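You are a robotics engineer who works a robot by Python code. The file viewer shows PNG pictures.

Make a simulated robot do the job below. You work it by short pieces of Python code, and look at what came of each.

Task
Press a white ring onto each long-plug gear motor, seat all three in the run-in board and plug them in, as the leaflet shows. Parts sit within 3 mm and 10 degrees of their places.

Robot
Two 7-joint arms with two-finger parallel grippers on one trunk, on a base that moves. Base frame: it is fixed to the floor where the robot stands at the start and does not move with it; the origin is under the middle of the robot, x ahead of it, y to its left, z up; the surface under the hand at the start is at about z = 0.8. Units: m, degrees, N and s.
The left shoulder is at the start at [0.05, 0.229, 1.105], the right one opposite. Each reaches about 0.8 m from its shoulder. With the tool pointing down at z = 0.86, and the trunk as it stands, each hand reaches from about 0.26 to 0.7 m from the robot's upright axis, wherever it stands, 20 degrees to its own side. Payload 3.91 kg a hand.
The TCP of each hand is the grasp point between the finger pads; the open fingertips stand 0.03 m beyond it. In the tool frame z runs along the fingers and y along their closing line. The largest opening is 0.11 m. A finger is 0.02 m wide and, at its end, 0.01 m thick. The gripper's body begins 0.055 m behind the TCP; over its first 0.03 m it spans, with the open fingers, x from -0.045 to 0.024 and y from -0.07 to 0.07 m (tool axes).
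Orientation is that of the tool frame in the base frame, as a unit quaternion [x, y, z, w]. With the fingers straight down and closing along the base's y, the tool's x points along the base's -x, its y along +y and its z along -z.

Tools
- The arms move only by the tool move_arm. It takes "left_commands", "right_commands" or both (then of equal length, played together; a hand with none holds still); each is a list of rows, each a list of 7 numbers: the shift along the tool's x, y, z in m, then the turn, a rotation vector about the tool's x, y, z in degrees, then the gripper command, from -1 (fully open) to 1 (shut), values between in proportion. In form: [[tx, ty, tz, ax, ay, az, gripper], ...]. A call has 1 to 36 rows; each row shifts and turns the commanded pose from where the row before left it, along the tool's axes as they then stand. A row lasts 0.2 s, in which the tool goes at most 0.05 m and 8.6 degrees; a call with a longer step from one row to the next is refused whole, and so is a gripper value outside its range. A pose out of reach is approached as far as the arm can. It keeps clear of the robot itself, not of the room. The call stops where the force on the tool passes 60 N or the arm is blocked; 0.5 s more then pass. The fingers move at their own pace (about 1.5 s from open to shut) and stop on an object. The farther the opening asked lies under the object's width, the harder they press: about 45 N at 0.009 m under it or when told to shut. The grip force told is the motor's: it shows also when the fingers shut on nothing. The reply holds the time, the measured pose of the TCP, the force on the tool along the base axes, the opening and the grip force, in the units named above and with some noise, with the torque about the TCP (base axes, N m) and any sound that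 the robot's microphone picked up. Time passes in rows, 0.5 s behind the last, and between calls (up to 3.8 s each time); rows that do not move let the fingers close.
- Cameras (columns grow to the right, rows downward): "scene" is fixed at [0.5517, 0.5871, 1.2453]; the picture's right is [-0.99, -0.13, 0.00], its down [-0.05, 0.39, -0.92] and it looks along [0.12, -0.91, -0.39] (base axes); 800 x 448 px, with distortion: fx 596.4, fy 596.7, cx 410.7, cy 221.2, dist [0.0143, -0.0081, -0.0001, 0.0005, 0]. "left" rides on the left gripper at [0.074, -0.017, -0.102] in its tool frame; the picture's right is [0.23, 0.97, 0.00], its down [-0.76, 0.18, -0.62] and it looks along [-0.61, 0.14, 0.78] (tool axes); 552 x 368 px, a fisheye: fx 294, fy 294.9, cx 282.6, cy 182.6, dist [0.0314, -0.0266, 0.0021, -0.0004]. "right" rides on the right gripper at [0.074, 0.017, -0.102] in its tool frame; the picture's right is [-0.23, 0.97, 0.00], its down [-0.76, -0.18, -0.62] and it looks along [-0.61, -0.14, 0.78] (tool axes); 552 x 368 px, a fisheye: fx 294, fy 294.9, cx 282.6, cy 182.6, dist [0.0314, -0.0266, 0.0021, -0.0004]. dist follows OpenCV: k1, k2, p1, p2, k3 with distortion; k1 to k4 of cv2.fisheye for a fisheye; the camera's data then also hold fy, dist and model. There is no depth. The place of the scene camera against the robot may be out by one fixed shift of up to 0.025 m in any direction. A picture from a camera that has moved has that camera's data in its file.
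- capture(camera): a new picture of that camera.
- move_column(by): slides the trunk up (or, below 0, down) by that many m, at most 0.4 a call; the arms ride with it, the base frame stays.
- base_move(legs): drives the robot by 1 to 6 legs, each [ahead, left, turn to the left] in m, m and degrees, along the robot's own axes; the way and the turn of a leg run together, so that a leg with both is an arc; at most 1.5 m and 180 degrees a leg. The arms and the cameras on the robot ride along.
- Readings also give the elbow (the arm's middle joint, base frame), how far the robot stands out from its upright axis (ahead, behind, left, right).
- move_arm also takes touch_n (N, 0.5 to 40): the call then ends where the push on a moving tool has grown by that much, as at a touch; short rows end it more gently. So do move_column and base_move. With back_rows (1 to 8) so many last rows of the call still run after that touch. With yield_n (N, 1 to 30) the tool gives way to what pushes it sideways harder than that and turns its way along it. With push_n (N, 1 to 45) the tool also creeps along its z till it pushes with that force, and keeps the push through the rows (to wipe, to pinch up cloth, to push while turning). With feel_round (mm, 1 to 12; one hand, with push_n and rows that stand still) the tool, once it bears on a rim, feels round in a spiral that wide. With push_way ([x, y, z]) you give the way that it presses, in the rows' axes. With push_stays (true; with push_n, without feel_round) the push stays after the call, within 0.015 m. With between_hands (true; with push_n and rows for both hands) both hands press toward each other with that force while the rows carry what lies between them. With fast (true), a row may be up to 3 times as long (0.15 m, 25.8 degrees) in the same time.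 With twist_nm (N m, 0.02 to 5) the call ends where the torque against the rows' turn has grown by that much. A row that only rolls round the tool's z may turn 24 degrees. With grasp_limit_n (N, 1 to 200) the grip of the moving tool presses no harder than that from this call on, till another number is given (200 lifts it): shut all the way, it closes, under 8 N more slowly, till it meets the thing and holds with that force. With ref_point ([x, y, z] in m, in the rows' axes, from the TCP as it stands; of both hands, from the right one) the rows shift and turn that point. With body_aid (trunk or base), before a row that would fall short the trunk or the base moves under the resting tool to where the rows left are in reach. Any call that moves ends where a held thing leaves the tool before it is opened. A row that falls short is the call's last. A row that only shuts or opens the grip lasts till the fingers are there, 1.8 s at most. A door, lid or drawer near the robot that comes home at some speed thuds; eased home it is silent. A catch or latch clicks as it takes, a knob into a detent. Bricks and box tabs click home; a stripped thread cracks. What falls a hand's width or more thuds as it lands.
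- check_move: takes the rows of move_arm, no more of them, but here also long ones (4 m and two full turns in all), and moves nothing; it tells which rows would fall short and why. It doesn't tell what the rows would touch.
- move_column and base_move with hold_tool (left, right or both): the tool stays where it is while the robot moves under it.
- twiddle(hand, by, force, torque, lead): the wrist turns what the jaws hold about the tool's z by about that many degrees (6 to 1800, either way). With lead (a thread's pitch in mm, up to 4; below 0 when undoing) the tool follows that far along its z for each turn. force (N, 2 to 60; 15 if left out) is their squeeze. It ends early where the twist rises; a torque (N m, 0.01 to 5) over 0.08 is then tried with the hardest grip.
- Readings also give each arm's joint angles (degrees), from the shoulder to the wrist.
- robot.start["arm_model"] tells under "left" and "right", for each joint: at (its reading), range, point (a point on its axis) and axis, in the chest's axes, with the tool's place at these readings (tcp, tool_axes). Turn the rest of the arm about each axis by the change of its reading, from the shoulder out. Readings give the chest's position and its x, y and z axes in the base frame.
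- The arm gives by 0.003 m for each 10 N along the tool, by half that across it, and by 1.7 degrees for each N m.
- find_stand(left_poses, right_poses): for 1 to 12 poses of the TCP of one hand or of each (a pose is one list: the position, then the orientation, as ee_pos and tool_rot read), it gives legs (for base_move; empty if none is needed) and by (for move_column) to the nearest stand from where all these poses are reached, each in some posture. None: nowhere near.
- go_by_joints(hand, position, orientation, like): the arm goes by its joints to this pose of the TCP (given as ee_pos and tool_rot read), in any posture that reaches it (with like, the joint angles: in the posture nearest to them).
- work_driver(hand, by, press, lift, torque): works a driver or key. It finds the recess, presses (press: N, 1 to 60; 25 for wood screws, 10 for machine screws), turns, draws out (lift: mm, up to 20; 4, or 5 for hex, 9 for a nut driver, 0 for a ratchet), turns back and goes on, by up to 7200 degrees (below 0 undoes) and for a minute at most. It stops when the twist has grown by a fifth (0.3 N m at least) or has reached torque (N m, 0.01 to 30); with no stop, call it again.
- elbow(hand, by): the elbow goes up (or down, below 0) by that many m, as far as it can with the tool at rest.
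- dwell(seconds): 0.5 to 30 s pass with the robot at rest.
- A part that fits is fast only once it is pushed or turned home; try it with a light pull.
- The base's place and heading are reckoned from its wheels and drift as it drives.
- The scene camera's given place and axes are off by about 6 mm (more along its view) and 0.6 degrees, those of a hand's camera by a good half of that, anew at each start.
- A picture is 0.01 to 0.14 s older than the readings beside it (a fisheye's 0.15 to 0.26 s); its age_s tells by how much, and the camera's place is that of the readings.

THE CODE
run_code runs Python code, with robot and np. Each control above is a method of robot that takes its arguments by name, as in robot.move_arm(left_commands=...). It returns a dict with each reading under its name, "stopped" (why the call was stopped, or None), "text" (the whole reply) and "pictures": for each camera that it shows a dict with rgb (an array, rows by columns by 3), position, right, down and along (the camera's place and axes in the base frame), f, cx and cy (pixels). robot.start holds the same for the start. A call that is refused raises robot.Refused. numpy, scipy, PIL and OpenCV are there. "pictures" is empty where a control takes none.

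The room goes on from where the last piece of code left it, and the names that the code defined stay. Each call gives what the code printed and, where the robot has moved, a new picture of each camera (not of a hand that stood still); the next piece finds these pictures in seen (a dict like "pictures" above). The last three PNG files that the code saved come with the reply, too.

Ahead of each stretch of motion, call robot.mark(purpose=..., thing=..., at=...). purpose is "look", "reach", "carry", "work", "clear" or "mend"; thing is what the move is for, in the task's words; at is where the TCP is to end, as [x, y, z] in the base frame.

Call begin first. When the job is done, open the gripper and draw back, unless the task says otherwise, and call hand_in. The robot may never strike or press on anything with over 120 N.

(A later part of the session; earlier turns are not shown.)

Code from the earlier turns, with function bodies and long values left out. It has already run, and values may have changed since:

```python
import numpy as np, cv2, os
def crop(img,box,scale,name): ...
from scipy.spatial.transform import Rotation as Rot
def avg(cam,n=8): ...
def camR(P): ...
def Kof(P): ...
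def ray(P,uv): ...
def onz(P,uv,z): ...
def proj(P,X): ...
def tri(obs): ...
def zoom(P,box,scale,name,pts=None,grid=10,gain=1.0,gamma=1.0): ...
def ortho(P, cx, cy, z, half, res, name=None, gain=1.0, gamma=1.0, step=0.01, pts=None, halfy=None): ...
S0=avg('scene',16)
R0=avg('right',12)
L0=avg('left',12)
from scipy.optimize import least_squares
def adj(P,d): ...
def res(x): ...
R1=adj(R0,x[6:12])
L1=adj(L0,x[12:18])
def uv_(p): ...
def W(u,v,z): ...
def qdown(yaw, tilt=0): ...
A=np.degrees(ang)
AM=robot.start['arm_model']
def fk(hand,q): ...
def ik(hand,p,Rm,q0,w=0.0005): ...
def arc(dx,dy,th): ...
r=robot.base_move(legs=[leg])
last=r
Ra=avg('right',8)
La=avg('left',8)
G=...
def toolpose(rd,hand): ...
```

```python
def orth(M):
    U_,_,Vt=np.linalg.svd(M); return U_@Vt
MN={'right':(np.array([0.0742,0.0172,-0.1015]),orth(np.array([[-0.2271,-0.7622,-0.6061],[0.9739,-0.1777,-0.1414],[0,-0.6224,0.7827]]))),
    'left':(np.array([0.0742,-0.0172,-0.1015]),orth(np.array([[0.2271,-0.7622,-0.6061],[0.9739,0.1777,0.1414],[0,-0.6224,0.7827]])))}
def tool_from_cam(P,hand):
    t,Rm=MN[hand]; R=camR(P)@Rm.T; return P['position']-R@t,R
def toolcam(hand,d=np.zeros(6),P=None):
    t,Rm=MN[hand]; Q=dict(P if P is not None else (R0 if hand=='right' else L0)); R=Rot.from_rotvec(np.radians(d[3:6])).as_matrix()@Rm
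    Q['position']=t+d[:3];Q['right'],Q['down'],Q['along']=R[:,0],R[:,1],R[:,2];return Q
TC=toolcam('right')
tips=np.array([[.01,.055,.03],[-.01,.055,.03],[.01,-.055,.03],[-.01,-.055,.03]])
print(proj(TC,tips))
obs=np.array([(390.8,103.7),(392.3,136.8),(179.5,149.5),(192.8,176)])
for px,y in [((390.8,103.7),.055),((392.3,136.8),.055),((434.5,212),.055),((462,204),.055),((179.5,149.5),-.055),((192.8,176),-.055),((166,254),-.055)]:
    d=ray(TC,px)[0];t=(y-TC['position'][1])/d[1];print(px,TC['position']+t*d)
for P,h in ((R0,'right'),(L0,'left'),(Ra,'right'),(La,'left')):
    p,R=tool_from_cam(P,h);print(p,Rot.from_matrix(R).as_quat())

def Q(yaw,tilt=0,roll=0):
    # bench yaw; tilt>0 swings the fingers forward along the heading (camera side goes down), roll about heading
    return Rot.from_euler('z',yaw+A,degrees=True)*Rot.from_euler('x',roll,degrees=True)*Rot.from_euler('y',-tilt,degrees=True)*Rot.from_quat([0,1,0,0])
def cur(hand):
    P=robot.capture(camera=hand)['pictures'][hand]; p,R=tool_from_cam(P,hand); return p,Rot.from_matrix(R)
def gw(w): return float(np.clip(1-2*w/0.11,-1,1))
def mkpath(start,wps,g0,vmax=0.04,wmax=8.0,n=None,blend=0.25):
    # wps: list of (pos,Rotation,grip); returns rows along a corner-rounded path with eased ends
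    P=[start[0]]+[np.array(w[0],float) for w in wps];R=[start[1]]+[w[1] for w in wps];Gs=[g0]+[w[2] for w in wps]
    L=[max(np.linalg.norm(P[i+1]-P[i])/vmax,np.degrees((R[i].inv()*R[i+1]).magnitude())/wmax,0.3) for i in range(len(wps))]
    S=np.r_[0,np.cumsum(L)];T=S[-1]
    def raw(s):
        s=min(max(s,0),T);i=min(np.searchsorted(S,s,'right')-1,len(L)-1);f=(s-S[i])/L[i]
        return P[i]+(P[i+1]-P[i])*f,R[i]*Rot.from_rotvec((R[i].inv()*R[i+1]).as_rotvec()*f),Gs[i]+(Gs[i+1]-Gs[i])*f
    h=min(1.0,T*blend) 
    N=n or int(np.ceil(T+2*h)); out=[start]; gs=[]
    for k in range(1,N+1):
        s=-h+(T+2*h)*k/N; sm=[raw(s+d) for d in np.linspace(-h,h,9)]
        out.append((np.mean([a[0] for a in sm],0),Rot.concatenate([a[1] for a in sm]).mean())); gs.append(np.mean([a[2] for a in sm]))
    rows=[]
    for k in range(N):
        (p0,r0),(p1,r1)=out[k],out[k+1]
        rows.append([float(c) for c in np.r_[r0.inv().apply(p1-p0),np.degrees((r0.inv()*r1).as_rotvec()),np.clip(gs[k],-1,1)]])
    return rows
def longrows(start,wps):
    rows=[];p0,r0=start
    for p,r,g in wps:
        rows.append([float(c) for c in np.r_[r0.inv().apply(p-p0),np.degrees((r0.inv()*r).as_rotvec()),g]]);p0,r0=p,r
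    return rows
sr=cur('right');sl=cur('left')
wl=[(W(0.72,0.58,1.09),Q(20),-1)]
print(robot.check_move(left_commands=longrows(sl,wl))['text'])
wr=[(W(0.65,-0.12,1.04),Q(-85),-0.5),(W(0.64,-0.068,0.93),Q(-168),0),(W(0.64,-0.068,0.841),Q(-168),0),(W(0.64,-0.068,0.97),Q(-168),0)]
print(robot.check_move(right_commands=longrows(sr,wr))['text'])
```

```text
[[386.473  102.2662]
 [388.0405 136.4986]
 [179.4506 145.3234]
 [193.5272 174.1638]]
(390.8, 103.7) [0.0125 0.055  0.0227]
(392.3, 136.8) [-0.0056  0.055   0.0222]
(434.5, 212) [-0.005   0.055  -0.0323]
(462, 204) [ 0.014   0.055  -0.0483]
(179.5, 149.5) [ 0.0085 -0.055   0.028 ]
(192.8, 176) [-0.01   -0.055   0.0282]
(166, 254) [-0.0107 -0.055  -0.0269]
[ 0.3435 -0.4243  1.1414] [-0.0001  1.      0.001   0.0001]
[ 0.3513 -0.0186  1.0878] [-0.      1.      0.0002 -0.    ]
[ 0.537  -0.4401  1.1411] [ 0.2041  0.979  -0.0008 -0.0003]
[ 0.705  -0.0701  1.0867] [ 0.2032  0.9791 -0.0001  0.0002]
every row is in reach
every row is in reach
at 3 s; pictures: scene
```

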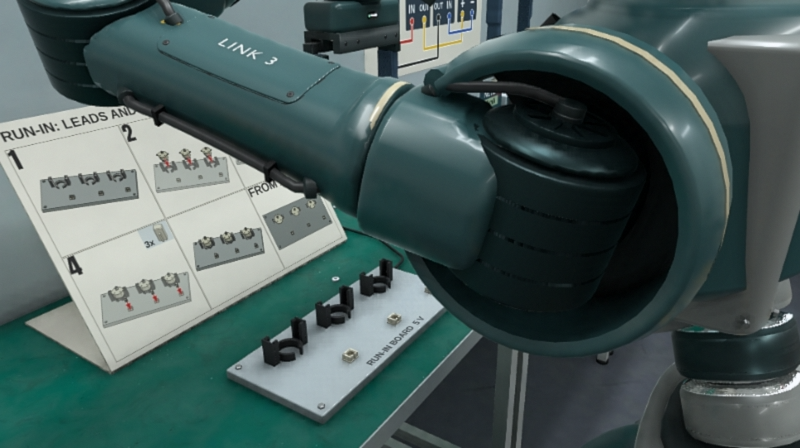

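```python
wr2=wr+[(W(0.66,0.15,0.97),Q(-125),0),(W(0.687,0.357,0.95),Q(-90),0),(W(0.687,0.357,0.85),Q(-90),0),(W(0.687,0.357,0.92),Q(-90),0),(W(0.674,0.014,0.92),Q(-98),0),(W(0.674,0.014,0.841),Q(-98),0),(W(0.674,0.014,0.97),Q(-98),0),(W(0.66,0.15,0.97),Q(-185),0),(W(0.687,0.266,0.95),Q(-270),0),(W(0.687,0.266,0.85),Q(-270),0),(W(0.687,0.266,0.93),Q(-270),0),(W(0.77,0.1,0.95),Q(-190),0),(W(0.862,-0.068,0.93),Q(-109),0),(W(0.862,-0.068,0.841),Q(-109),0),(W(0.862,-0.068,0.97),Q(-109),0)]
rr=longrows(sr,wr2); ll=longrows(sl,wl); ll=ll+[[0,0,0,0,0,0,-1]]*(len(rr)-1)
print(robot.check_move(right_commands=rr,left_commands=ll)['text'])
for yaw,tilt in ((-180,-35),(-180,-30),(-5,20),(-90,0)):
    wr3=[(W(0.75,-0.12,1.04),Q(yaw/2,tilt/2),-0.5),(W(0.95,-0.047,0.92),Q(yaw,tilt),0),(W(1.03-0.03*np.sin(np.radians(abs(tilt))),-0.047,0.826),Q(yaw,tilt),0)]
    print(yaw,tilt,robot.check_move(right_commands=longrows(sr,wr3))['text'])
```

```text
right hand would fall short: row 6, 7, 8, 9, 13, 14, 15, 16 (row 6: joint 1, 2 at its end (1 is at the shoulder); short by 0.198 m and 33.0 degrees; another posture of the arm reaches the last pose; with body_aid the robot looks for a place from which the rows are in reach)
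-180 -35 right hand would fall short: row 3 (row 3: joint 1, 2 at its end (1 is at the shoulder); short by 0.067 m and 0.0 degrees; another posture of the arm reaches the last pose; with body_aid the robot looks for a place from which the rows are in reach)
-180 -30 right hand would fall short: row 3 (row 3: joint 1, 2 at its end (1 is at the shoulder); short by 0.077 m and 0.0 degrees; another posture of the arm reaches the last pose; with body_aid the robot looks for a place from which the rows are in reach)
-5 20 right hand would fall short: row 3 (row 3: joint 1, 2 at its end (1 is at the shoulder); short by 0.107 m and 0.0 degrees; another posture of the arm reaches the last pose; with body_aid the robot looks for a place from which the rows are in reach)
-90 0 right hand would fall short: row 2, 3 (row 2: joint 1, 2 at its end (1 is at the shoulder); short by 0.048 m and 9.0 degrees; no clear posture reaches the last pose from here; it does with the base 0.1 m ahead and 0.0 to the left; with body_aid the robot looks for a place from which the rows are in reach)
at 3 s; pictures: scene
```

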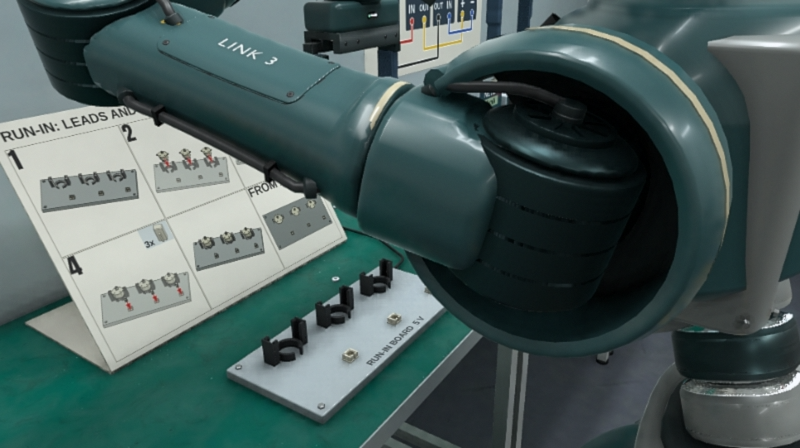

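```python
def chest(rd): return np.array(rd['chest position']),orth(np.array(rd['chest axes']).T)
def ikw(hand,p,R,q0,rd,dz=0,w=0.0005):
    c,C=chest(rd); return ik(hand,C.T@(p-c-[0,0,dz]),C.T@R.as_matrix(),np.array(q0,float),w)
def family(hand,p,R,rd,dz=0,q0=None,j=1,vals=range(-20,130,10)):
    c,C=chest(rd); pp=C.T@(p-c-[0,0,dz]);RR=C.T@R.as_matrix(); rg=np.array(AM[hand]['range']); out=[]
    for v in vals:
        def f(q):
            a,b,_=fk(hand,q); return np.r_[(a-pp)*1000,np.degrees(Rot.from_matrix(b@RR.T).as_rotvec())*3,(q[j]-v)]
        q=np.array(q0,float);q[j]=v
        s=least_squares(f,q)
        if np.linalg.norm(s.fun)<0.5: out.append((s.x,np.min(np.minimum(s.x-rg[:,0],rg[:,1]-s.x)),uv_(c+[0,0,dz]+C@fk(hand,s.x)[2][3])))
    return out
for dz in (0,0.1):
    print('dz',dz)
    for q,m,el in family('right',W(0.64,-0.068,0.93),Q(-168),last,dz,[40,50,-50,120,-100,100,50]): print(np.round(q),round(m),el)
```

```text
dz 0
[ 40. -20.  33. 133. -66. 219.  93.] -104 [0.5733 0.1151 0.891 ]
[  34.  -10.   26.  133. -232.  151.  -76.] -68 [0.5591 0.0642 0.8623]
[  30.    0.   20.  133. -209.  159.  -56.] -45 [0.5438 0.0117 0.8465]
[  27.   10.   16.  133. -175.  161.  -25.] -46 [ 0.5278 -0.0409  0.8424]
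[  24.   20.   11.  133. -144.  157.    4.] -42 [ 0.5116 -0.0918  0.8492]
[  22.   30.    7.  133. -125.  150.   20.] -35 [ 0.4959 -0.1396  0.866 ]
[  21.   40.    3.  133. -114.  141.   29.] -26 [ 0.4811 -0.1829  0.892 ]
[  21.   50.   -1.  133. -106.  131.   34.] -16 [ 0.4677 -0.2202  0.9262]
[  22.   60.   -7.  133. -100.  121.   37.] -6 [ 0.4561 -0.2505  0.9675]
[ 27.  70. -17. 133. -95. 111.  39.] 4 [ 0.4466 -0.2729  1.0151]
[ 49.  80. -43. 133. -90.  99.  39.] 11 [ 0.4392 -0.2867  1.0724]
[-43. 100.  43. 133. -85.  85.  39.] 11 [ 0.4352 -0.2868  1.1444]
[-21. 110.  17. 133. -80.  73.  37.] 11 [ 0.4362 -0.2732  1.2022]
[-16. 120.   7. 133. -75.  63.  35.] 11 [ 0.4404 -0.251   1.2507]
dz 0.1
[  20.  -20.   33.  130. -217.  131.  -65.] -53 [0.488  0.1133 0.9345]
[  14.  -10.   26.  130. -202.  137.  -51.] -38 [0.4653 0.0623 0.9129]
[  10.    0.   20.  130. -185.  140.  -34.] -25 [0.4462 0.0098 0.9037]
[   7.   10.   15.  130. -168.  139.  -18.] -24 [ 0.4306 -0.0426  0.9057]
[   5.   20.   10.  130. -153.  136.   -3.] -21 [ 0.4188 -0.0934  0.9179]
[   3.   30.    6.  130. -140.  130.    9.] -15 [ 0.4109 -0.141   0.9394]
[   3.   40.    1.  130. -130.  123.   18.] -8 [ 0.4071 -0.1839  0.9692]
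[   3.   50.   -4.  130. -123.  114.   25.] 1 [ 0.4075 -0.2209  1.0062]
[   5.   60.  -11.  130. -116.  105.   30.] 10 [ 0.412  -0.2508  1.0494]
[  13.   70.  -23.  130. -111.   95.   35.] 14 [ 0.4209 -0.2727  1.0985]
[  48.   80.  -64.  130. -105.   83.   39.] 14 [ 0.4376 -0.286   1.1639]
[ -84.  100.   64.  130. -102.   74.   41.] -18 [ 0.4505 -0.2857  1.2044]
[-48. 110.  23. 130. -97.  61.  43.] 14 [ 0.4749 -0.2717  1.2671]
[-41. 120.  11. 130. -93.  50.  45.] 14 [ 0.4962 -0.2492  1.3121]
at 3 s; pictures: none, as the robot has not moved
```

```python
def show(r,h='right'):
    print({k:r.get(k) for k in ('stopped',h+'_ee_pos',h+'_force',h+'_moment',h+'_gripper_width',h+'_grip_force',h+'_joint angles')}); 
    t=r['text'].split('\n'); print([l for l in t if l.split(':')[0] not in r or l.startswith('sound') or l.startswith('heard')], [ (k,r[k]) for k in r if k not in robot.start])
def L_(p): return [float(c) for c in p]
c,C=chest(last)
q0=np.array(last['right_joint angles']);q1=np.array([8,64,-15,130,-114,101,32.])
for f in np.linspace(0,1,6):
    p,Rm,pts=fk('right',q0+(q1-q0)*f); print(uv_(c+[0,0,.1]+C@p),(C@Rm)[:,2])
robot.mark(purpose='reach',thing='long-plug gear motor',at=L_(W(0.64,-0.068,0.92)))
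r=robot.move_column(by=0.1);last=r
sl=cur('left')
rows=mkpath(sl,[(W(0.70,0.58,1.15),Q(20),-1)],-1,vmax=0.045)
print(len(rows),robot.check_move(left_commands=rows)['text'])
robot.mark(purpose='clear',thing='run-in board',at=L_(W(0.70,0.58,1.15)))
r=robot.move_arm(left_commands=rows);last=r;print(r['text'])
```

```text
[ 0.6701 -0.1742  1.2426] [ 0.0001 -0.0001 -1.    ]
[ 0.6654 -0.1976  1.1661] [-0.0544 -0.0024 -0.9985]
[ 0.6592 -0.1967  1.0912] [-0.0915 -0.0038 -0.9958]
[ 0.6534 -0.1728  1.0239] [-0.098  -0.0073 -0.9952]
[ 0.6488 -0.1283  0.9696] [-0.0638 -0.0089 -0.9979]
[ 0.6445 -0.0672  0.9327] [ 0.0162  0.0013 -0.9999]
10 every row is in reach
time_s: 7.2
left_ee_pos: [0.8776, 0.2343, 1.1526]
left_tool_rot: [0.043, 0.999, 0.001, -0.002]
left_force: [0.0, 0.5, -0.8]
left_moment: [0.03, 0.02, -0.01]
left_gripper_width: 0.11
left_grip_force: 0.2
left_joint angles: [105.3, 69.3, -82.0, 111.0, -76.2, 108.9, -116.9]
left_elbow: [0.7539, 0.4877, 1.2414]
right_ee_pos: [0.5379, -0.4376, 1.242]
right_tool_rot: [0.203, 0.979, 0.0, 0.0]
right_force: [-0.5, 1.1, 0.7]
right_moment: [0.0, 0.01, -0.01]
right_gripper_width: 0.11
right_grip_force: 0.1
right_joint angles: [-1.6, 113.6, 25.4, 100.9, -61.1, 106.6, -159.1]
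right_elbow: [0.2548, -0.4095, 1.3364]
left joints allow a turn about the tool's z of: [50.0, -290.0]
trunk travel left (down, up): [-0.425, 0.078]
robot x, y, heading: [0.3915, 0.0881, -23.5]
stands out: [0.437, 0.295, 0.576, 0.578]
chest position: [0.3915, 0.0884, 1.2059]
chest axes: [[0.9171, -0.3988, 0.0], [0.3988, 0.9171, 0.0], [0.0, 0.0, 1.0]]
at 7 s; pictures: scene, right, left
```

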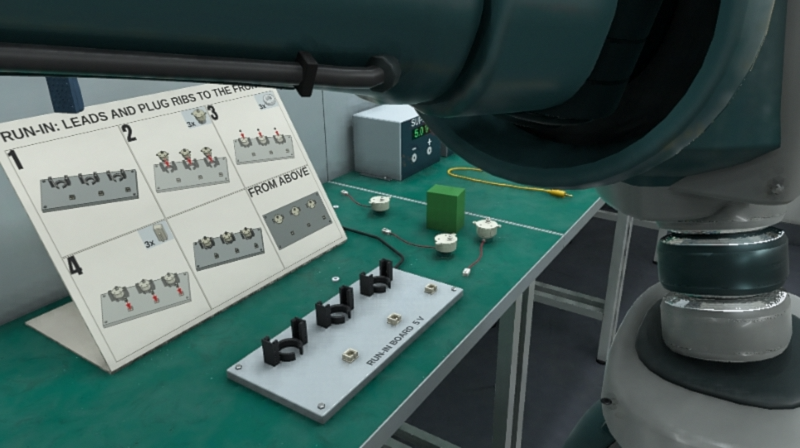

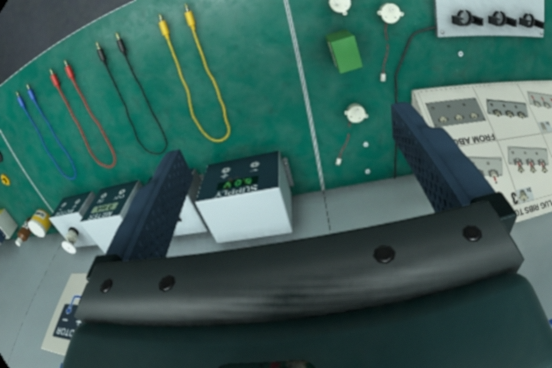

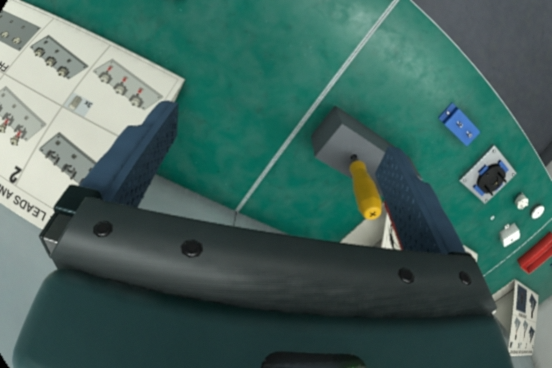

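```python
Rb=avg('right',6)
p=W(0.642,-0.066,0.915);R=Q(-170)
robot.mark(purpose='reach',thing='long-plug gear motor',at=L_(p))
r=robot.go_by_joints(hand='right',position=L_(p),orientation=L_(R.as_quat()),like=[8,62,-14,130,-115,101,33]);last=r;print(r['text'])
Rc=avg('right',8)
pp,RR=cur('right');print(uv_(pp),np.degrees((R.inv()*RR).as_rotvec()))
zoom(Rc,(0,0,552,260),2.8,'a.png',grid=20)
```

```text
time_s: 11.5
left_ee_pos: [0.8768, 0.2346, 1.1528]
left_tool_rot: [0.043, 0.999, 0.001, -0.001]
left_force: [-0.8, 0.2, 1.3]
left_moment: [0.0, 0.0, 0.03]
left_gripper_width: 0.11
left_grip_force: 0.1
left_joint angles: [107.2, 69.2, -83.9, 111.1, -75.6, 108.5, -116.8]
left_elbow: [0.7524, 0.4858, 1.246]
right_ee_pos: [0.5556, -0.3275, 0.9149]
right_tool_rot: [0.992, -0.128, -0.002, 0.001]
right_force: [-0.1, -0.1, 0.0]
right_moment: [-0.01, 0.0, -0.02]
right_gripper_width: 0.11
right_grip_force: 0.0
right_joint angles: [6.7, 63.0, -16.7, 129.2, -116.6, 100.3, 33.7]
right_elbow: [0.2677, -0.4087, 1.0609]
trunk travel left (down, up): [-0.425, 0.078]
robot x, y, heading: [0.3915, 0.0881, -23.5]
stands out: [0.436, 0.295, 0.576, 0.577]
chest position: [0.391, 0.088, 1.2034]
chest axes: [[0.9171, -0.3988, 0.0], [0.3988, 0.9171, 0.0], [0.0, 0.0, 1.0]]
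[ 0.6427 -0.066   0.9151] [-0.1692 -0.1201  0.1605]
at 11 s; pictures: scene, right, a.png
```

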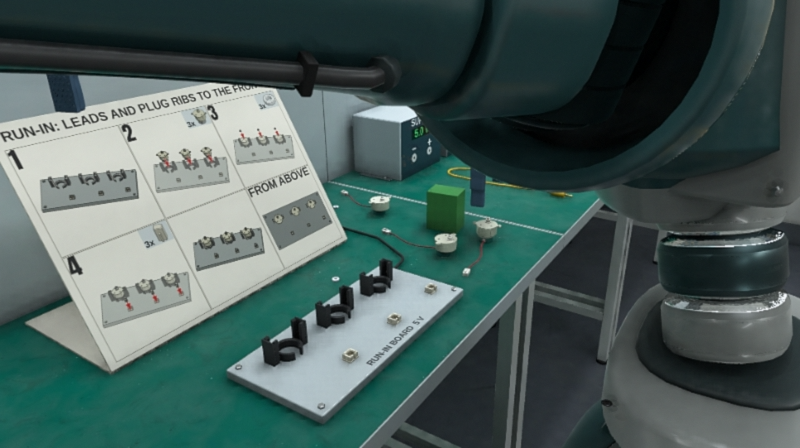

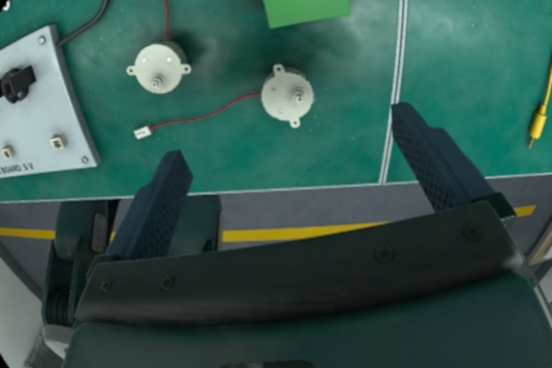

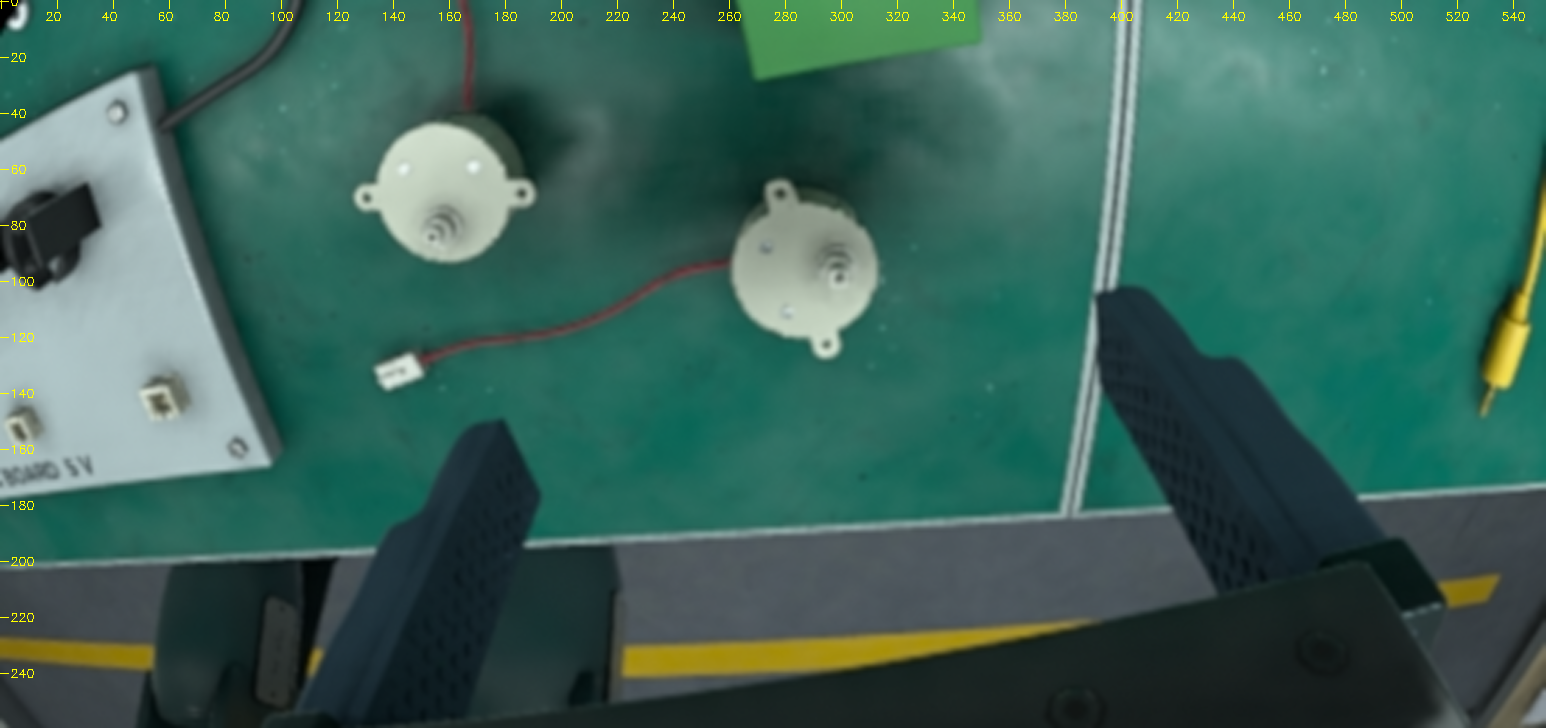

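```python
zoom(Rc,(120,35,325,145),7.5,'a.png')
zoom(Rc,(0,15,170,180),8,'b.png')
zoom(Rb,(320,0,552,190),6,'c.png')
```

```text
at 11 s; pictures: a.png, b.png, c.png
```

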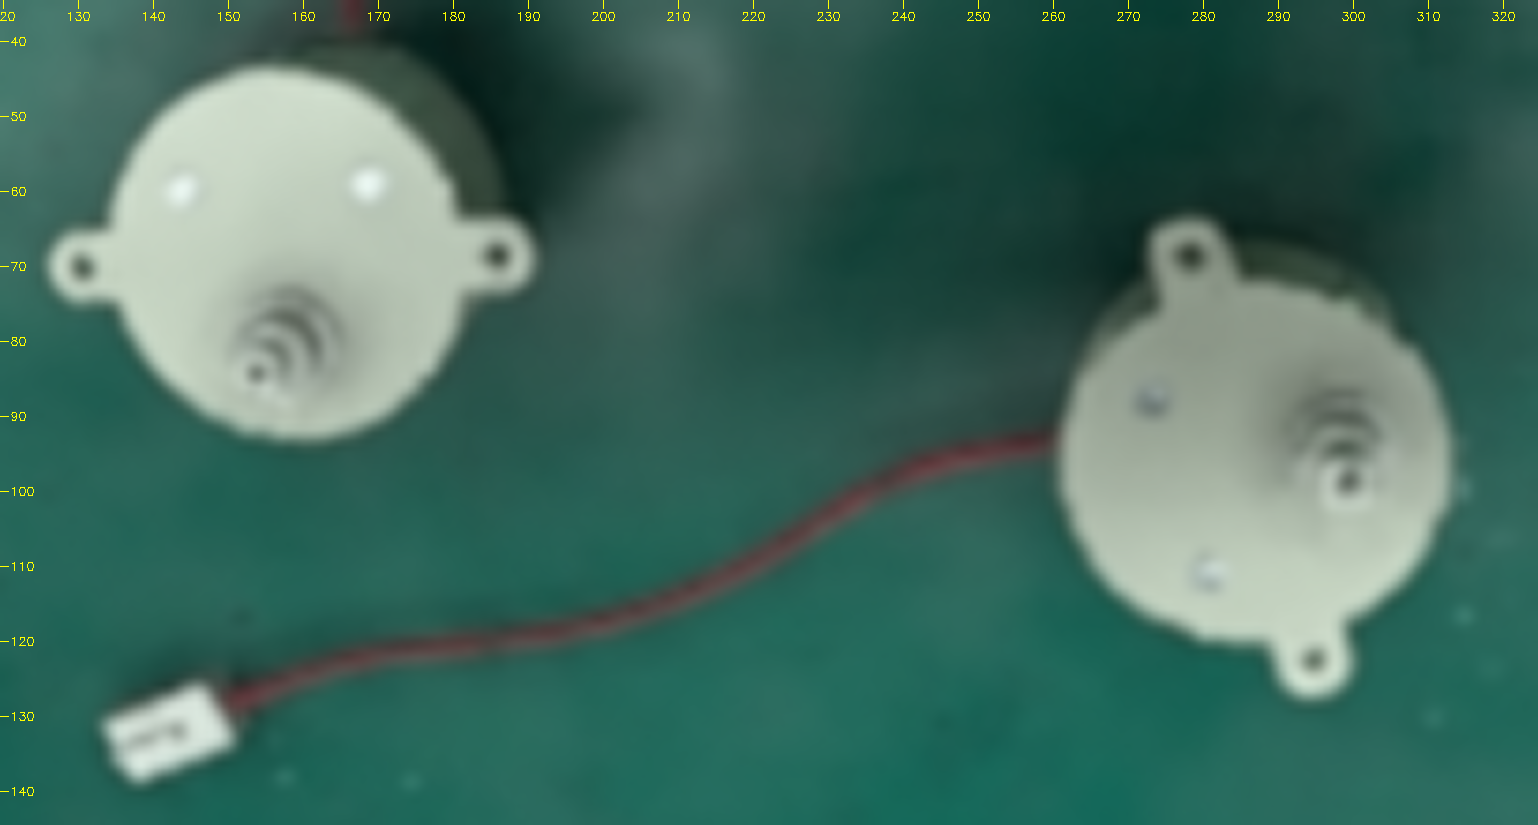

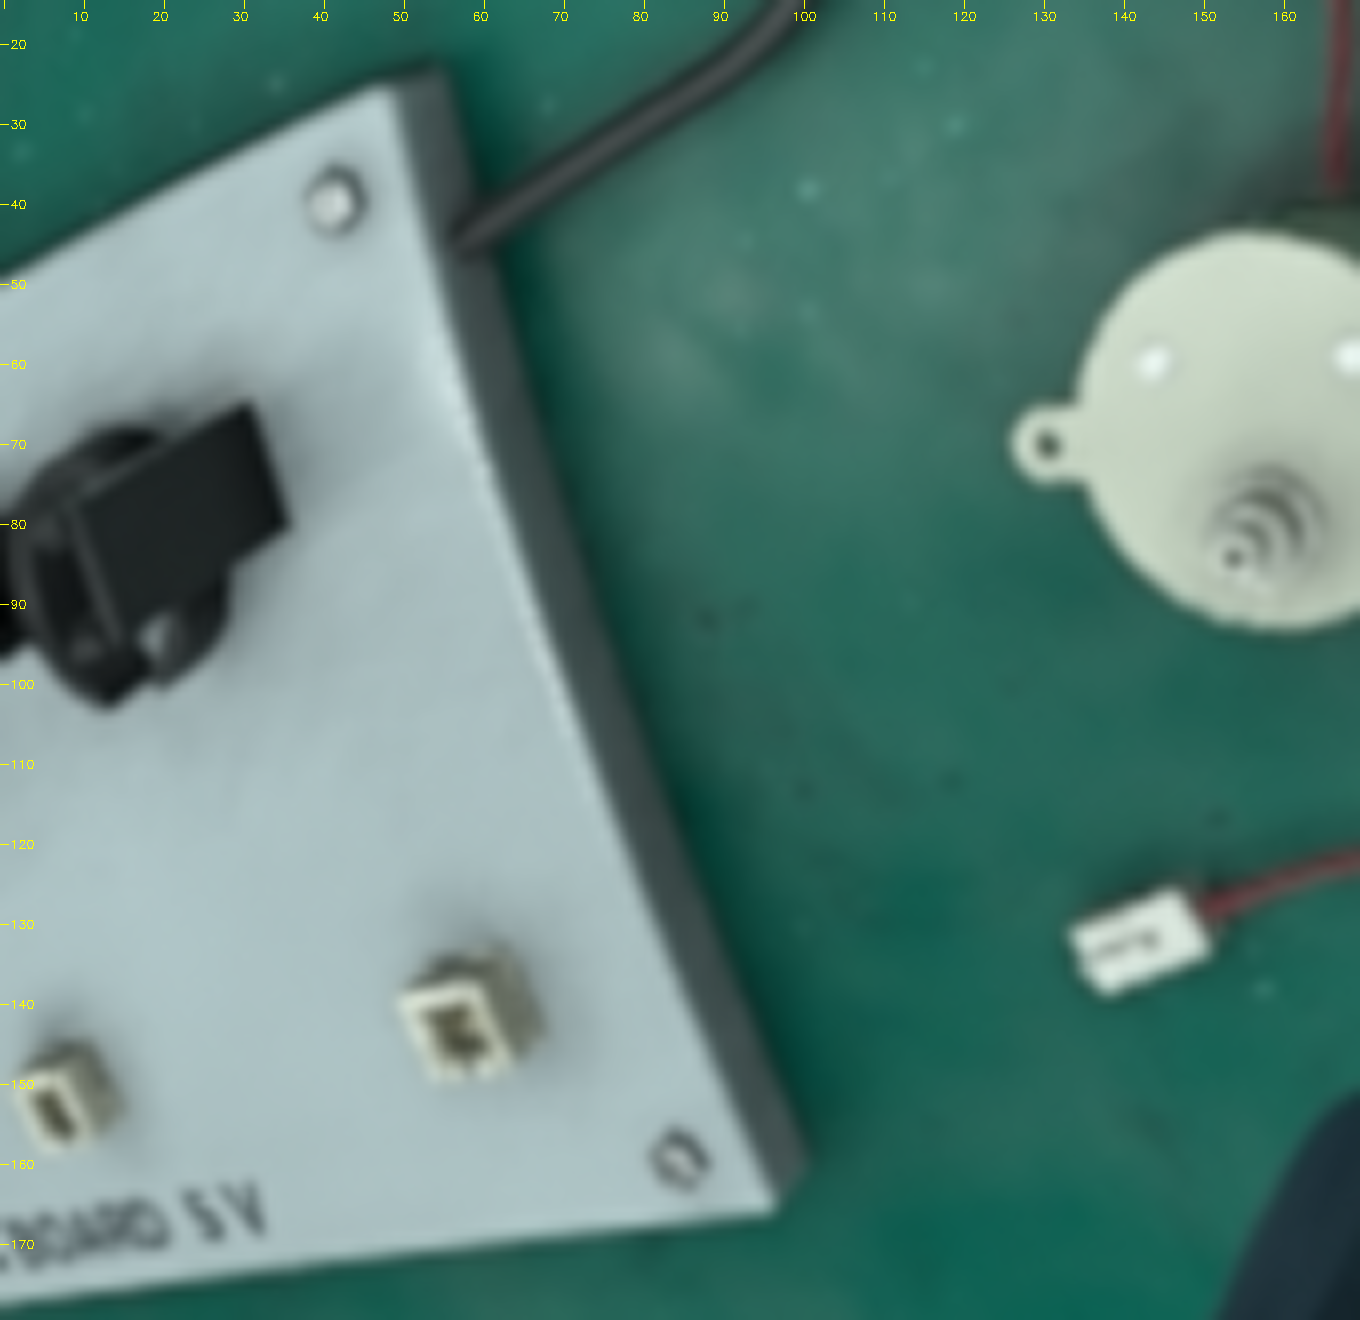

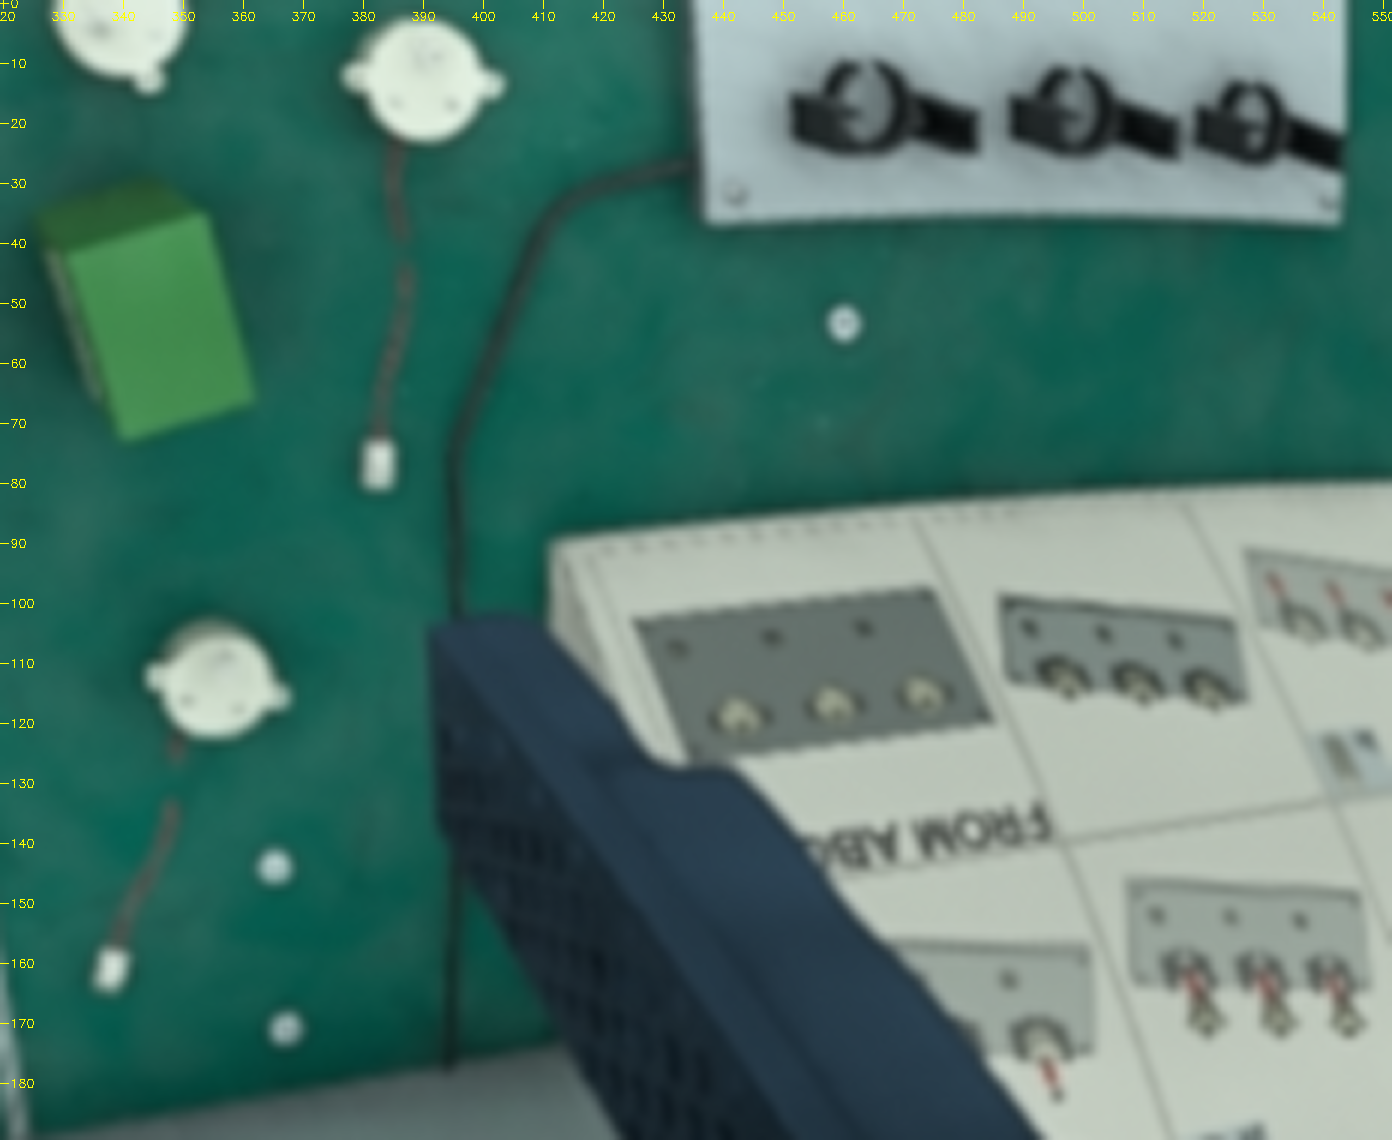

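```python
VIEWS={'Ra':('right',Ra),'Rb':('right',Rb),'Rc':('right',Rc),'La':('left',La),'S':('scene',S0)}
OBS={
'screw_rr':{'Ra':(469.7,44),'La':(195.2,61),'Rb':(442,31.5),'Rc':(41.3,39.8)},
'corner_rr':{'Ra':(464.5,50),'La':(187.7,66.7),'Rb':(437,37),'Rc':(48.3,25)},
'corner_rl':{'La':(395,115.5),'Rb':(543,37.2),'S':(226.5,369.5)},
'screw_rl':{'La':(392,108),'Rb':(540.7,32.7),'S':(238,366.5)},
'screw_fl':{'La':(424.3,31.2),'S':(320.8,405.3)},
'corner_fl':{'La':(432,27),'S':(322,416)},
'screw_fr':{'Rc':(84.3,159.7),'S':(453.5,288.5)},
'corner_fr':{'Rc':(96.5,166),'S':(462.5,289)},
'ring1':{'Ra':(487.8,69),'La':(226.7,98.7),'Rb':(460.2,53.3),'S':(335,278)},
'ring2':{'Ra':(377.3,171),'Rb':(365.3,143.8),'S':(335.3,205.8)},
'ring3':{'Ra':(378.2,199.2),'Rb':(367.2,171)},
'Be1':{'Ra':(400.2,20),'La':(105.5,18.7),'Rb':(379,12.2),'Rc':(185.8,68.6)},
'Be2':{'Ra':(425.8,22),'La':(131.5,24.5),'Rb':(401.3,13.5),'Rc':(130.5,70.2)},
'Bd1':{'Ra':(407.5,25.5),'La':(111.7,25.6),'Rb':(385.5,16.5),'Rc':(168.7,59.1)},
'Bd2':{'Ra':(418.5,26.2),'La':(123,28.3),'Rb':(394.8,17),'Rc':(143.7,59.9)},
'Ae1':{'Ra':(358.7,20),'La':(70.5,13.5),'Rb':(344.3,12.8),'Rc':(278.3,68.5),'S':(474,221.8)},
'Ae2':{'Rc':(294.8,122.5),'S':(498.7,225.4)},
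'Ad1':{'Ra':(360.5,11),'La':(73,5),'Rc':(273.2,87.9),'S':(480.2,224.3)},
'Ce1':{'Ra':(356.7,138),'La':(67,128.5),'Rb':(345.7,112.3)},
'Ce2':{'Ra':(380.2,141),'La':(87,139.8),'Rb':(366,115.5)},
'box1':{'Ra':(371.3,48.5),'La':(54.3,44),'Rb':(354,35.3),'Rc':(269.5,28.3),'S':(456.5,196)},
'box2':{'Ra':(342.5,56.5),'La':(34.5,47.5),'Rb':(330.7,41.7),'Rc':(350,14.7),'S':(464.5,188)},
'box3':{'Ra':(380,86.3),'La':(60.3,82.5),'Rb':(362,66.3),'S':(426.5,191)},
'box4':{'Ra':(353,94.5),'La':(41.5,84.5),'Rb':(340,73),'S':(435,183.5)},
}
HE={'right':np.zeros(6),'left':np.zeros(6),'scene':np.r_[0,0.004,-0.022,0,0,0]}
PT={};DV={}
def corr(P,cam,he=None,dv=None):
    he=HE[cam] if he is None else he
    if cam=='scene': return adj(P,he)
    p,R=tool_from_cam(P,cam); t,Rm=MN[cam]
    if dv is not None: p=p+dv[:3]; R=Rot.from_rotvec(np.radians(dv[3:])).as_matrix()@R
    Rc_=R@Rot.from_rotvec(np.radians(he[3:6])).as_matrix()@Rm
    Qq=dict(P);Qq['position']=p+R@(t+he[:3]);Qq['right'],Qq['down'],Qq['along']=Rc_[:,0],Rc_[:,1],Rc_[:,2];Qq['tool']=(p,R);return Qq
def BA(verbose=True,sp=0.0004,sa=0.08):
    vn=[k for k,v in VIEWS.items() if v[0]!='scene']; pn=[k for k in OBS if len(OBS[k])>1]
    cams={k:corr(v[1],v[0]) for k,v in VIEWS.items()}
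    X0=np.array([PT[k] if k in PT else tri([(cams[v],uv) for v,uv in OBS[k].items()])[0] for k in pn])
    byv={v:([i for i,k in enumerate(pn) if v in OBS[k]],np.array([OBS[k][v] for k in pn if v in OBS[k]])) for v in VIEWS}
    def un(x): return {'right':x[:6],'left':x[6:12],'scene':x[12:18]},{k:x[18+6*i:24+6*i] for i,k in enumerate(vn)},x[18+6*len(vn):].reshape(-1,3)
    def f(x,det=False):
        he,dv,X=un(x);r=[];D={}
        for k,(c,P) in VIEWS.items():
            idx,uv=byv[k]
            if not idx: continue
            e=proj(corr(P,c,he[c],dv.get(k)),X[idx]).reshape(-1,2)-uv; r.append(e.ravel()/0.3); D[k]=e
        if det: return D
        for c in('right','left'): r+=[he[c][:3]/0.002,he[c][3:]/0.25]
        r+=[he['scene'][:3]/0.02,he['scene'][3:]/0.7]
        for k in vn: r+=[dv[k][:3]/sp,dv[k][3:]/sa]
        return np.concatenate(r)
    x0=np.r_[HE['right'],HE['left'],HE['scene'],np.concatenate([DV.get(k,np.zeros(6)) for k in vn]),X0.ravel()]
    sc=np.r_[([.001]*3+[.1]*3)*(3+len(vn)),[.001]*X0.size]
    s=least_squares(f,x0,x_scale=sc,loss='soft_l1',f_scale=2,max_nfev=25)
    he,dv,X=un(s.x);HE.update(he);DV.update(dv);PT.update(dict(zip(pn,X)))
    cov=np.linalg.pinv(s.jac.T@s.jac);sd=np.sqrt(np.diag(cov))
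    print('cost',s.cost,'HE right',HE['right'],'sd',sd[:6],'\nleft',HE['left'],'scene',HE['scene'])
    if verbose:
        for k,e in f(s.x,True).items():
            bad=[(pn[byv[k][0][i]],np.round(e[i],1)) for i in range(len(e)) if np.abs(e[i]).max()>0.6]
            print(k,'rms %.2f'%np.sqrt((e**2).mean()),np.round(dv[k]*[1e3,1e3,1e3,1,1,1],2) if k in dv else '',bad)
def cam(k): return corr(VIEWS[k][1],VIEWS[k][0],None,DV.get(k))
BA()
for k,p in PT.items(): print(k,uv_(p))
print(np.linalg.norm(PT['Be1']-PT['Be2']),np.linalg.norm(PT['Ae1']-PT['Ae2']),np.linalg.norm(PT['Ce1']-PT['Ce2']))
TC=toolcam('right',HE['right'])
for px,y in [((390.8,103.7),.055),((392.3,136.8),.055),((179.5,149.5),-.055),((192.8,176),-.055)]:
    d=ray(TC,px)[0];t=(y-TC['position'][1])/d[1];print(px,TC['position']+t*d)
```

```text
cost 33.241178990896536 HE right [ 0.     -0.0007  0.0007 -0.3599  0.0674 -0.1149] sd [0.0008 0.0008 0.0016 0.1232 0.1349 0.1736] 
left [-0.0011  0.0001 -0.0009  0.2619  0.0765  0.1239] scene [-0.004  -0.0125 -0.022   0.224  -0.373   0.6802]
Ra rms 0.16 [ 0.49  0.22  0.29  0.11 -0.13 -0.05] []
Rb rms 0.18 [-0.53 -0.23 -0.19 -0.08  0.14 -0.02] []
Rc rms 0.14 [-0.01  0.02 -0.11 -0.02  0.01  0.09] []
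La rms 0.14 [ 0.04 -0.01  0.03 -0.02  0.02 -0.01] []
S rms 0.17  []
screw_rr [0.7175 0.1238 0.8148]
corner_rr [0.7275 0.1138 0.8129]
corner_rl [0.7236 0.4107 0.8147]
screw_rl [0.7145 0.4012 0.8158]
screw_fl [0.596  0.4001 0.8157]
corner_fl [0.5863 0.4096 0.8137]
screw_fr [0.5987 0.1229 0.8153]
corner_fr [0.5891 0.1136 0.813 ]
ring1 [0.7665 0.1728 0.8054]
ring2 [ 0.9471 -0.0462  0.8056]
ring3 [ 1.0228 -0.0441  0.8037]
Be1 [ 0.6705 -0.0048  0.8302]
Be2 [0.6759 0.0356 0.8304]
Bd1 [0.679  0.0056 0.8308]
Bd2 [0.6814 0.0234 0.8308]
Ae1 [ 0.6646 -0.0652  0.8305]
Ae2 [ 0.6246 -0.0744  0.8299]
Ad1 [ 0.6518 -0.0611  0.8309]
Ce1 [ 0.8514 -0.0864  0.8314]
Ce2 [ 0.8653 -0.0466  0.8312]
box1 [ 0.6972 -0.0629  0.8707]
box2 [ 0.703  -0.1014  0.8711]
box3 [ 0.7512 -0.0549  0.8713]
box4 [ 0.7574 -0.0934  0.8714]
0.040737455947142905 0.04101014390154206 0.04222829265408624
(390.8, 103.7) [0.013  0.055  0.0226]
(392.3, 136.8) [-0.0049  0.055   0.022 ]
(179.5, 149.5) [ 0.0083 -0.055   0.0297]
(192.8, 176) [-0.0103 -0.055   0.03  ]
at 11 s; pictures: none, as the robot has not moved
```

```python
VIEWS['R0']=('right',R0);VIEWS['L0']=('left',L0)
OLD={'R0','L0'}
OBS['screw_fr'].update({'R0':(459.5,144),'L0':(182.3,174.3)})
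OBS['corner_fr'].update({'R0':(456,138),'L0':(180.5,167)})
OBS['corner_fl'].update({'R0':(541,167.5)})
OBS['box1'].update({'R0':(362,187.3),'L0':(60,177.3)})
OBS['box2'].update({'R0':(339,187),'L0':(43,169)})
OBS['box3'].update({'R0':(355.5,211.8),'L0':(61,199)})
OBS['box4'].update({'R0':(333.7,211.7),'L0':(44.3,190.5)})
FING={'right':[((1,1),.11,(390.8,103.7)),((-1,1),.11,(392.3,136.8)),((1,-1),.11,(179.5,149.5)),((-1,-1),.11,(192.8,176))],'left':[]}
EXTRA=np.r_[0,0,0,0.0095,0.0,0.029]
def shiftP(P,g):
    R=Rot.from_euler('z',g[2],degrees=True).as_matrix();Qq=dict(P);o=np.array([0.65,-0.1,0])
    Qq['position']=R@(P['position']-o)+o+[g[0],g[1],0]
    for k in('right','down','along'):Qq[k]=R@P[k]
    return Qq
def BA(verbose=True,sp=0.0004,sa=0.08,it=25):
    global EXTRA
    vn=[k for k,v in VIEWS.items() if v[0]!='scene']; pn=[k for k in OBS if len(OBS[k])>1]
    cams={k:corr(v[1],v[0]) for k,v in VIEWS.items()}
    X0=np.array([PT[k] if k in PT else tri([(cams[v],uv) for v,uv in OBS[k].items()])[0] for k in pn])
    byv={v:([i for i,k in enumerate(pn) if v in OBS[k]],np.array([OBS[k][v] for k in pn if v in OBS[k]])) for v in VIEWS}
    def un(x): return {'right':x[:6],'left':x[6:12],'scene':x[12:18]},x[18:24],{k:x[24+6*i:30+6*i] for i,k in enumerate(vn)},x[24+6*len(vn):].reshape(-1,3)
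    def f(x,det=False):
        he,ex,dv,X=un(x);r=[];D={}
        for k,(c,P) in VIEWS.items():
            idx,uv=byv[k]
            if not idx: continue
            if k in OLD:P=shiftP(P,ex[:3])
            e=proj(corr(P,c,he[c],dv.get(k)),X[idx]).reshape(-1,2)-uv; r.append(e.ravel()/0.25); D[k]=e
        for c in('right','left'):
            if FING[c]:
                e=proj(toolcam(c,he[c]),[[s[0]*ex[3],s[1]*(w/2+ex[4]),ex[5]] for s,w,_ in FING[c]])-np.array([o[2] for o in FING[c]]); r.append(e.ravel()/0.6)
                if det: print('finger',c,e.ravel().round(1))
        if det: return D
        for c in('right','left'): r+=[he[c][:3]/0.002,he[c][3:]/0.25]
        r+=[he['scene'][:3]/0.02,he['scene'][3:]/0.7,(ex-[0,0,0,.01,0,.03])/[.02,.02,1,.001,.0006,.001]]
        for k in vn: r+=[dv[k][:3]/sp,dv[k][3:]/sa]
        return np.concatenate(r)
    x0=np.r_[HE['right'],HE['left'],HE['scene'],EXTRA,np.concatenate([DV.get(k,np.zeros(6)) for k in vn]),X0.ravel()]
    sc=np.r_[([.001]*3+[.1]*3)*3,[.001,.001,.1,.001,.001,.001],([.001]*3+[.1]*3)*len(vn),[.001]*X0.size]
    s=least_squares(f,x0,x_scale=sc,loss='soft_l1',f_scale=2,max_nfev=it)
    he,EXTRA,dv,X=un(s.x);HE.update(he);DV.update(dv);PT.update(dict(zip(pn,X)))
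    cov=np.linalg.pinv(s.jac.T@s.jac);sd=np.sqrt(np.diag(cov))
    print('cost',s.cost,'HE right',HE['right'],'sd',sd[:6],'\nleft',HE['left'],'scene',HE['scene'],'extra',EXTRA)
    if verbose:
        for k,e in f(s.x,True).items():
            bad=[(pn[byv[k][0][i]],np.round(e[i],1)) for i in range(len(e)) if np.abs(e[i]).max()>0.6]
            print(k,'rms %.2f'%np.sqrt((e**2).mean()),np.round(dv[k]*[1e3,1e3,1e3,1,1,1],2) if k in dv else '',bad)
BA()
for k,p in PT.items(): print(k,uv_(p))
print(np.linalg.norm(PT['Be1']-PT['Be2']),np.linalg.norm(PT['Ae1']-PT['Ae2']),np.linalg.norm(PT['Ce1']-PT['Ce2']))
zoom(L0,(70,90,230,230),6,'a.png',gamma=0.6)
zoom(L0,(340,135,500,275),6,'b.png',gamma=0.6)
```

```text
cost 70.94077406710193 HE right [-0.0006 -0.0024  0.0017 -0.5788  0.2731 -0.0005] sd [0.0006 0.0004 0.001  0.0878 0.1105 0.1361] 
left [-0.0023  0.0018 -0.0012  0.1003  0.4087  0.2744] scene [-0.0013 -0.0071 -0.0188  0.4706 -0.2753  0.5171] extra [ 0.0081 -0.0026  0.2366  0.0094  0.0006  0.0299]
finger right [-0.1  0.6 -0.4 -0.1 -0.3 -0.6 -0.2  0.3]
Ra rms 0.16 [ 0.41  0.51  0.28  0.18 -0.12 -0.04] []
Rb rms 0.19 [-0.63 -0.2  -0.09 -0.05  0.11 -0.02] []
Rc rms 0.13 [-0.18 -0.35 -0.12  0.    0.02  0.18] []
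La rms 0.15 [ 0.33  0.09  0.26 -0.01 -0.02 -0.01] []
S rms 0.17  []
R0 rms 0.42 [ 0.17  0.14 -0.09 -0.01  0.02 -0.03] [('corner_fr', array([1.2, 0.3]))]
L0 rms 0.23 [-0.17 -0.14 -0.2  -0.02  0.06 -0.02] []
screw_rr [0.7175 0.1259 0.8117]
corner_rr [0.7275 0.1159 0.8098]
corner_rl [0.7243 0.4147 0.8128]
screw_rl [0.7151 0.4051 0.8139]
screw_fl [0.5958 0.4044 0.8143]
corner_fl [0.586  0.4141 0.8125]
screw_fr [0.5981 0.1247 0.8123]
corner_fr [0.5885 0.1152 0.8098]
ring1 [0.7667 0.1751 0.8025]
ring2 [ 0.9477 -0.0456  0.8014]
ring3 [ 1.0241 -0.0436  0.7989]
Be1 [ 0.6699 -0.0035  0.8271]
Be2 [0.6754 0.0371 0.8274]
Bd1 [0.6785 0.007  0.8277]
Bd2 [0.681  0.0248 0.8278]
Ae1 [ 0.6639 -0.0645  0.8272]
Ae2 [ 0.6236 -0.0737  0.8266]
Ad1 [ 0.6509 -0.0603  0.8277]
Ce1 [ 0.8516 -0.086   0.8274]
Ce2 [ 0.8658 -0.0459  0.8272]
box1 [ 0.6966 -0.0621  0.8676]
box2 [ 0.7025 -0.1011  0.868 ]
box3 [ 0.751  -0.0541  0.8682]
box4 [ 0.7573 -0.0931  0.8681]
0.041009712813533626 0.041358468852150554 0.04249594864632918
at 11 s; pictures: a.png, b.png
```

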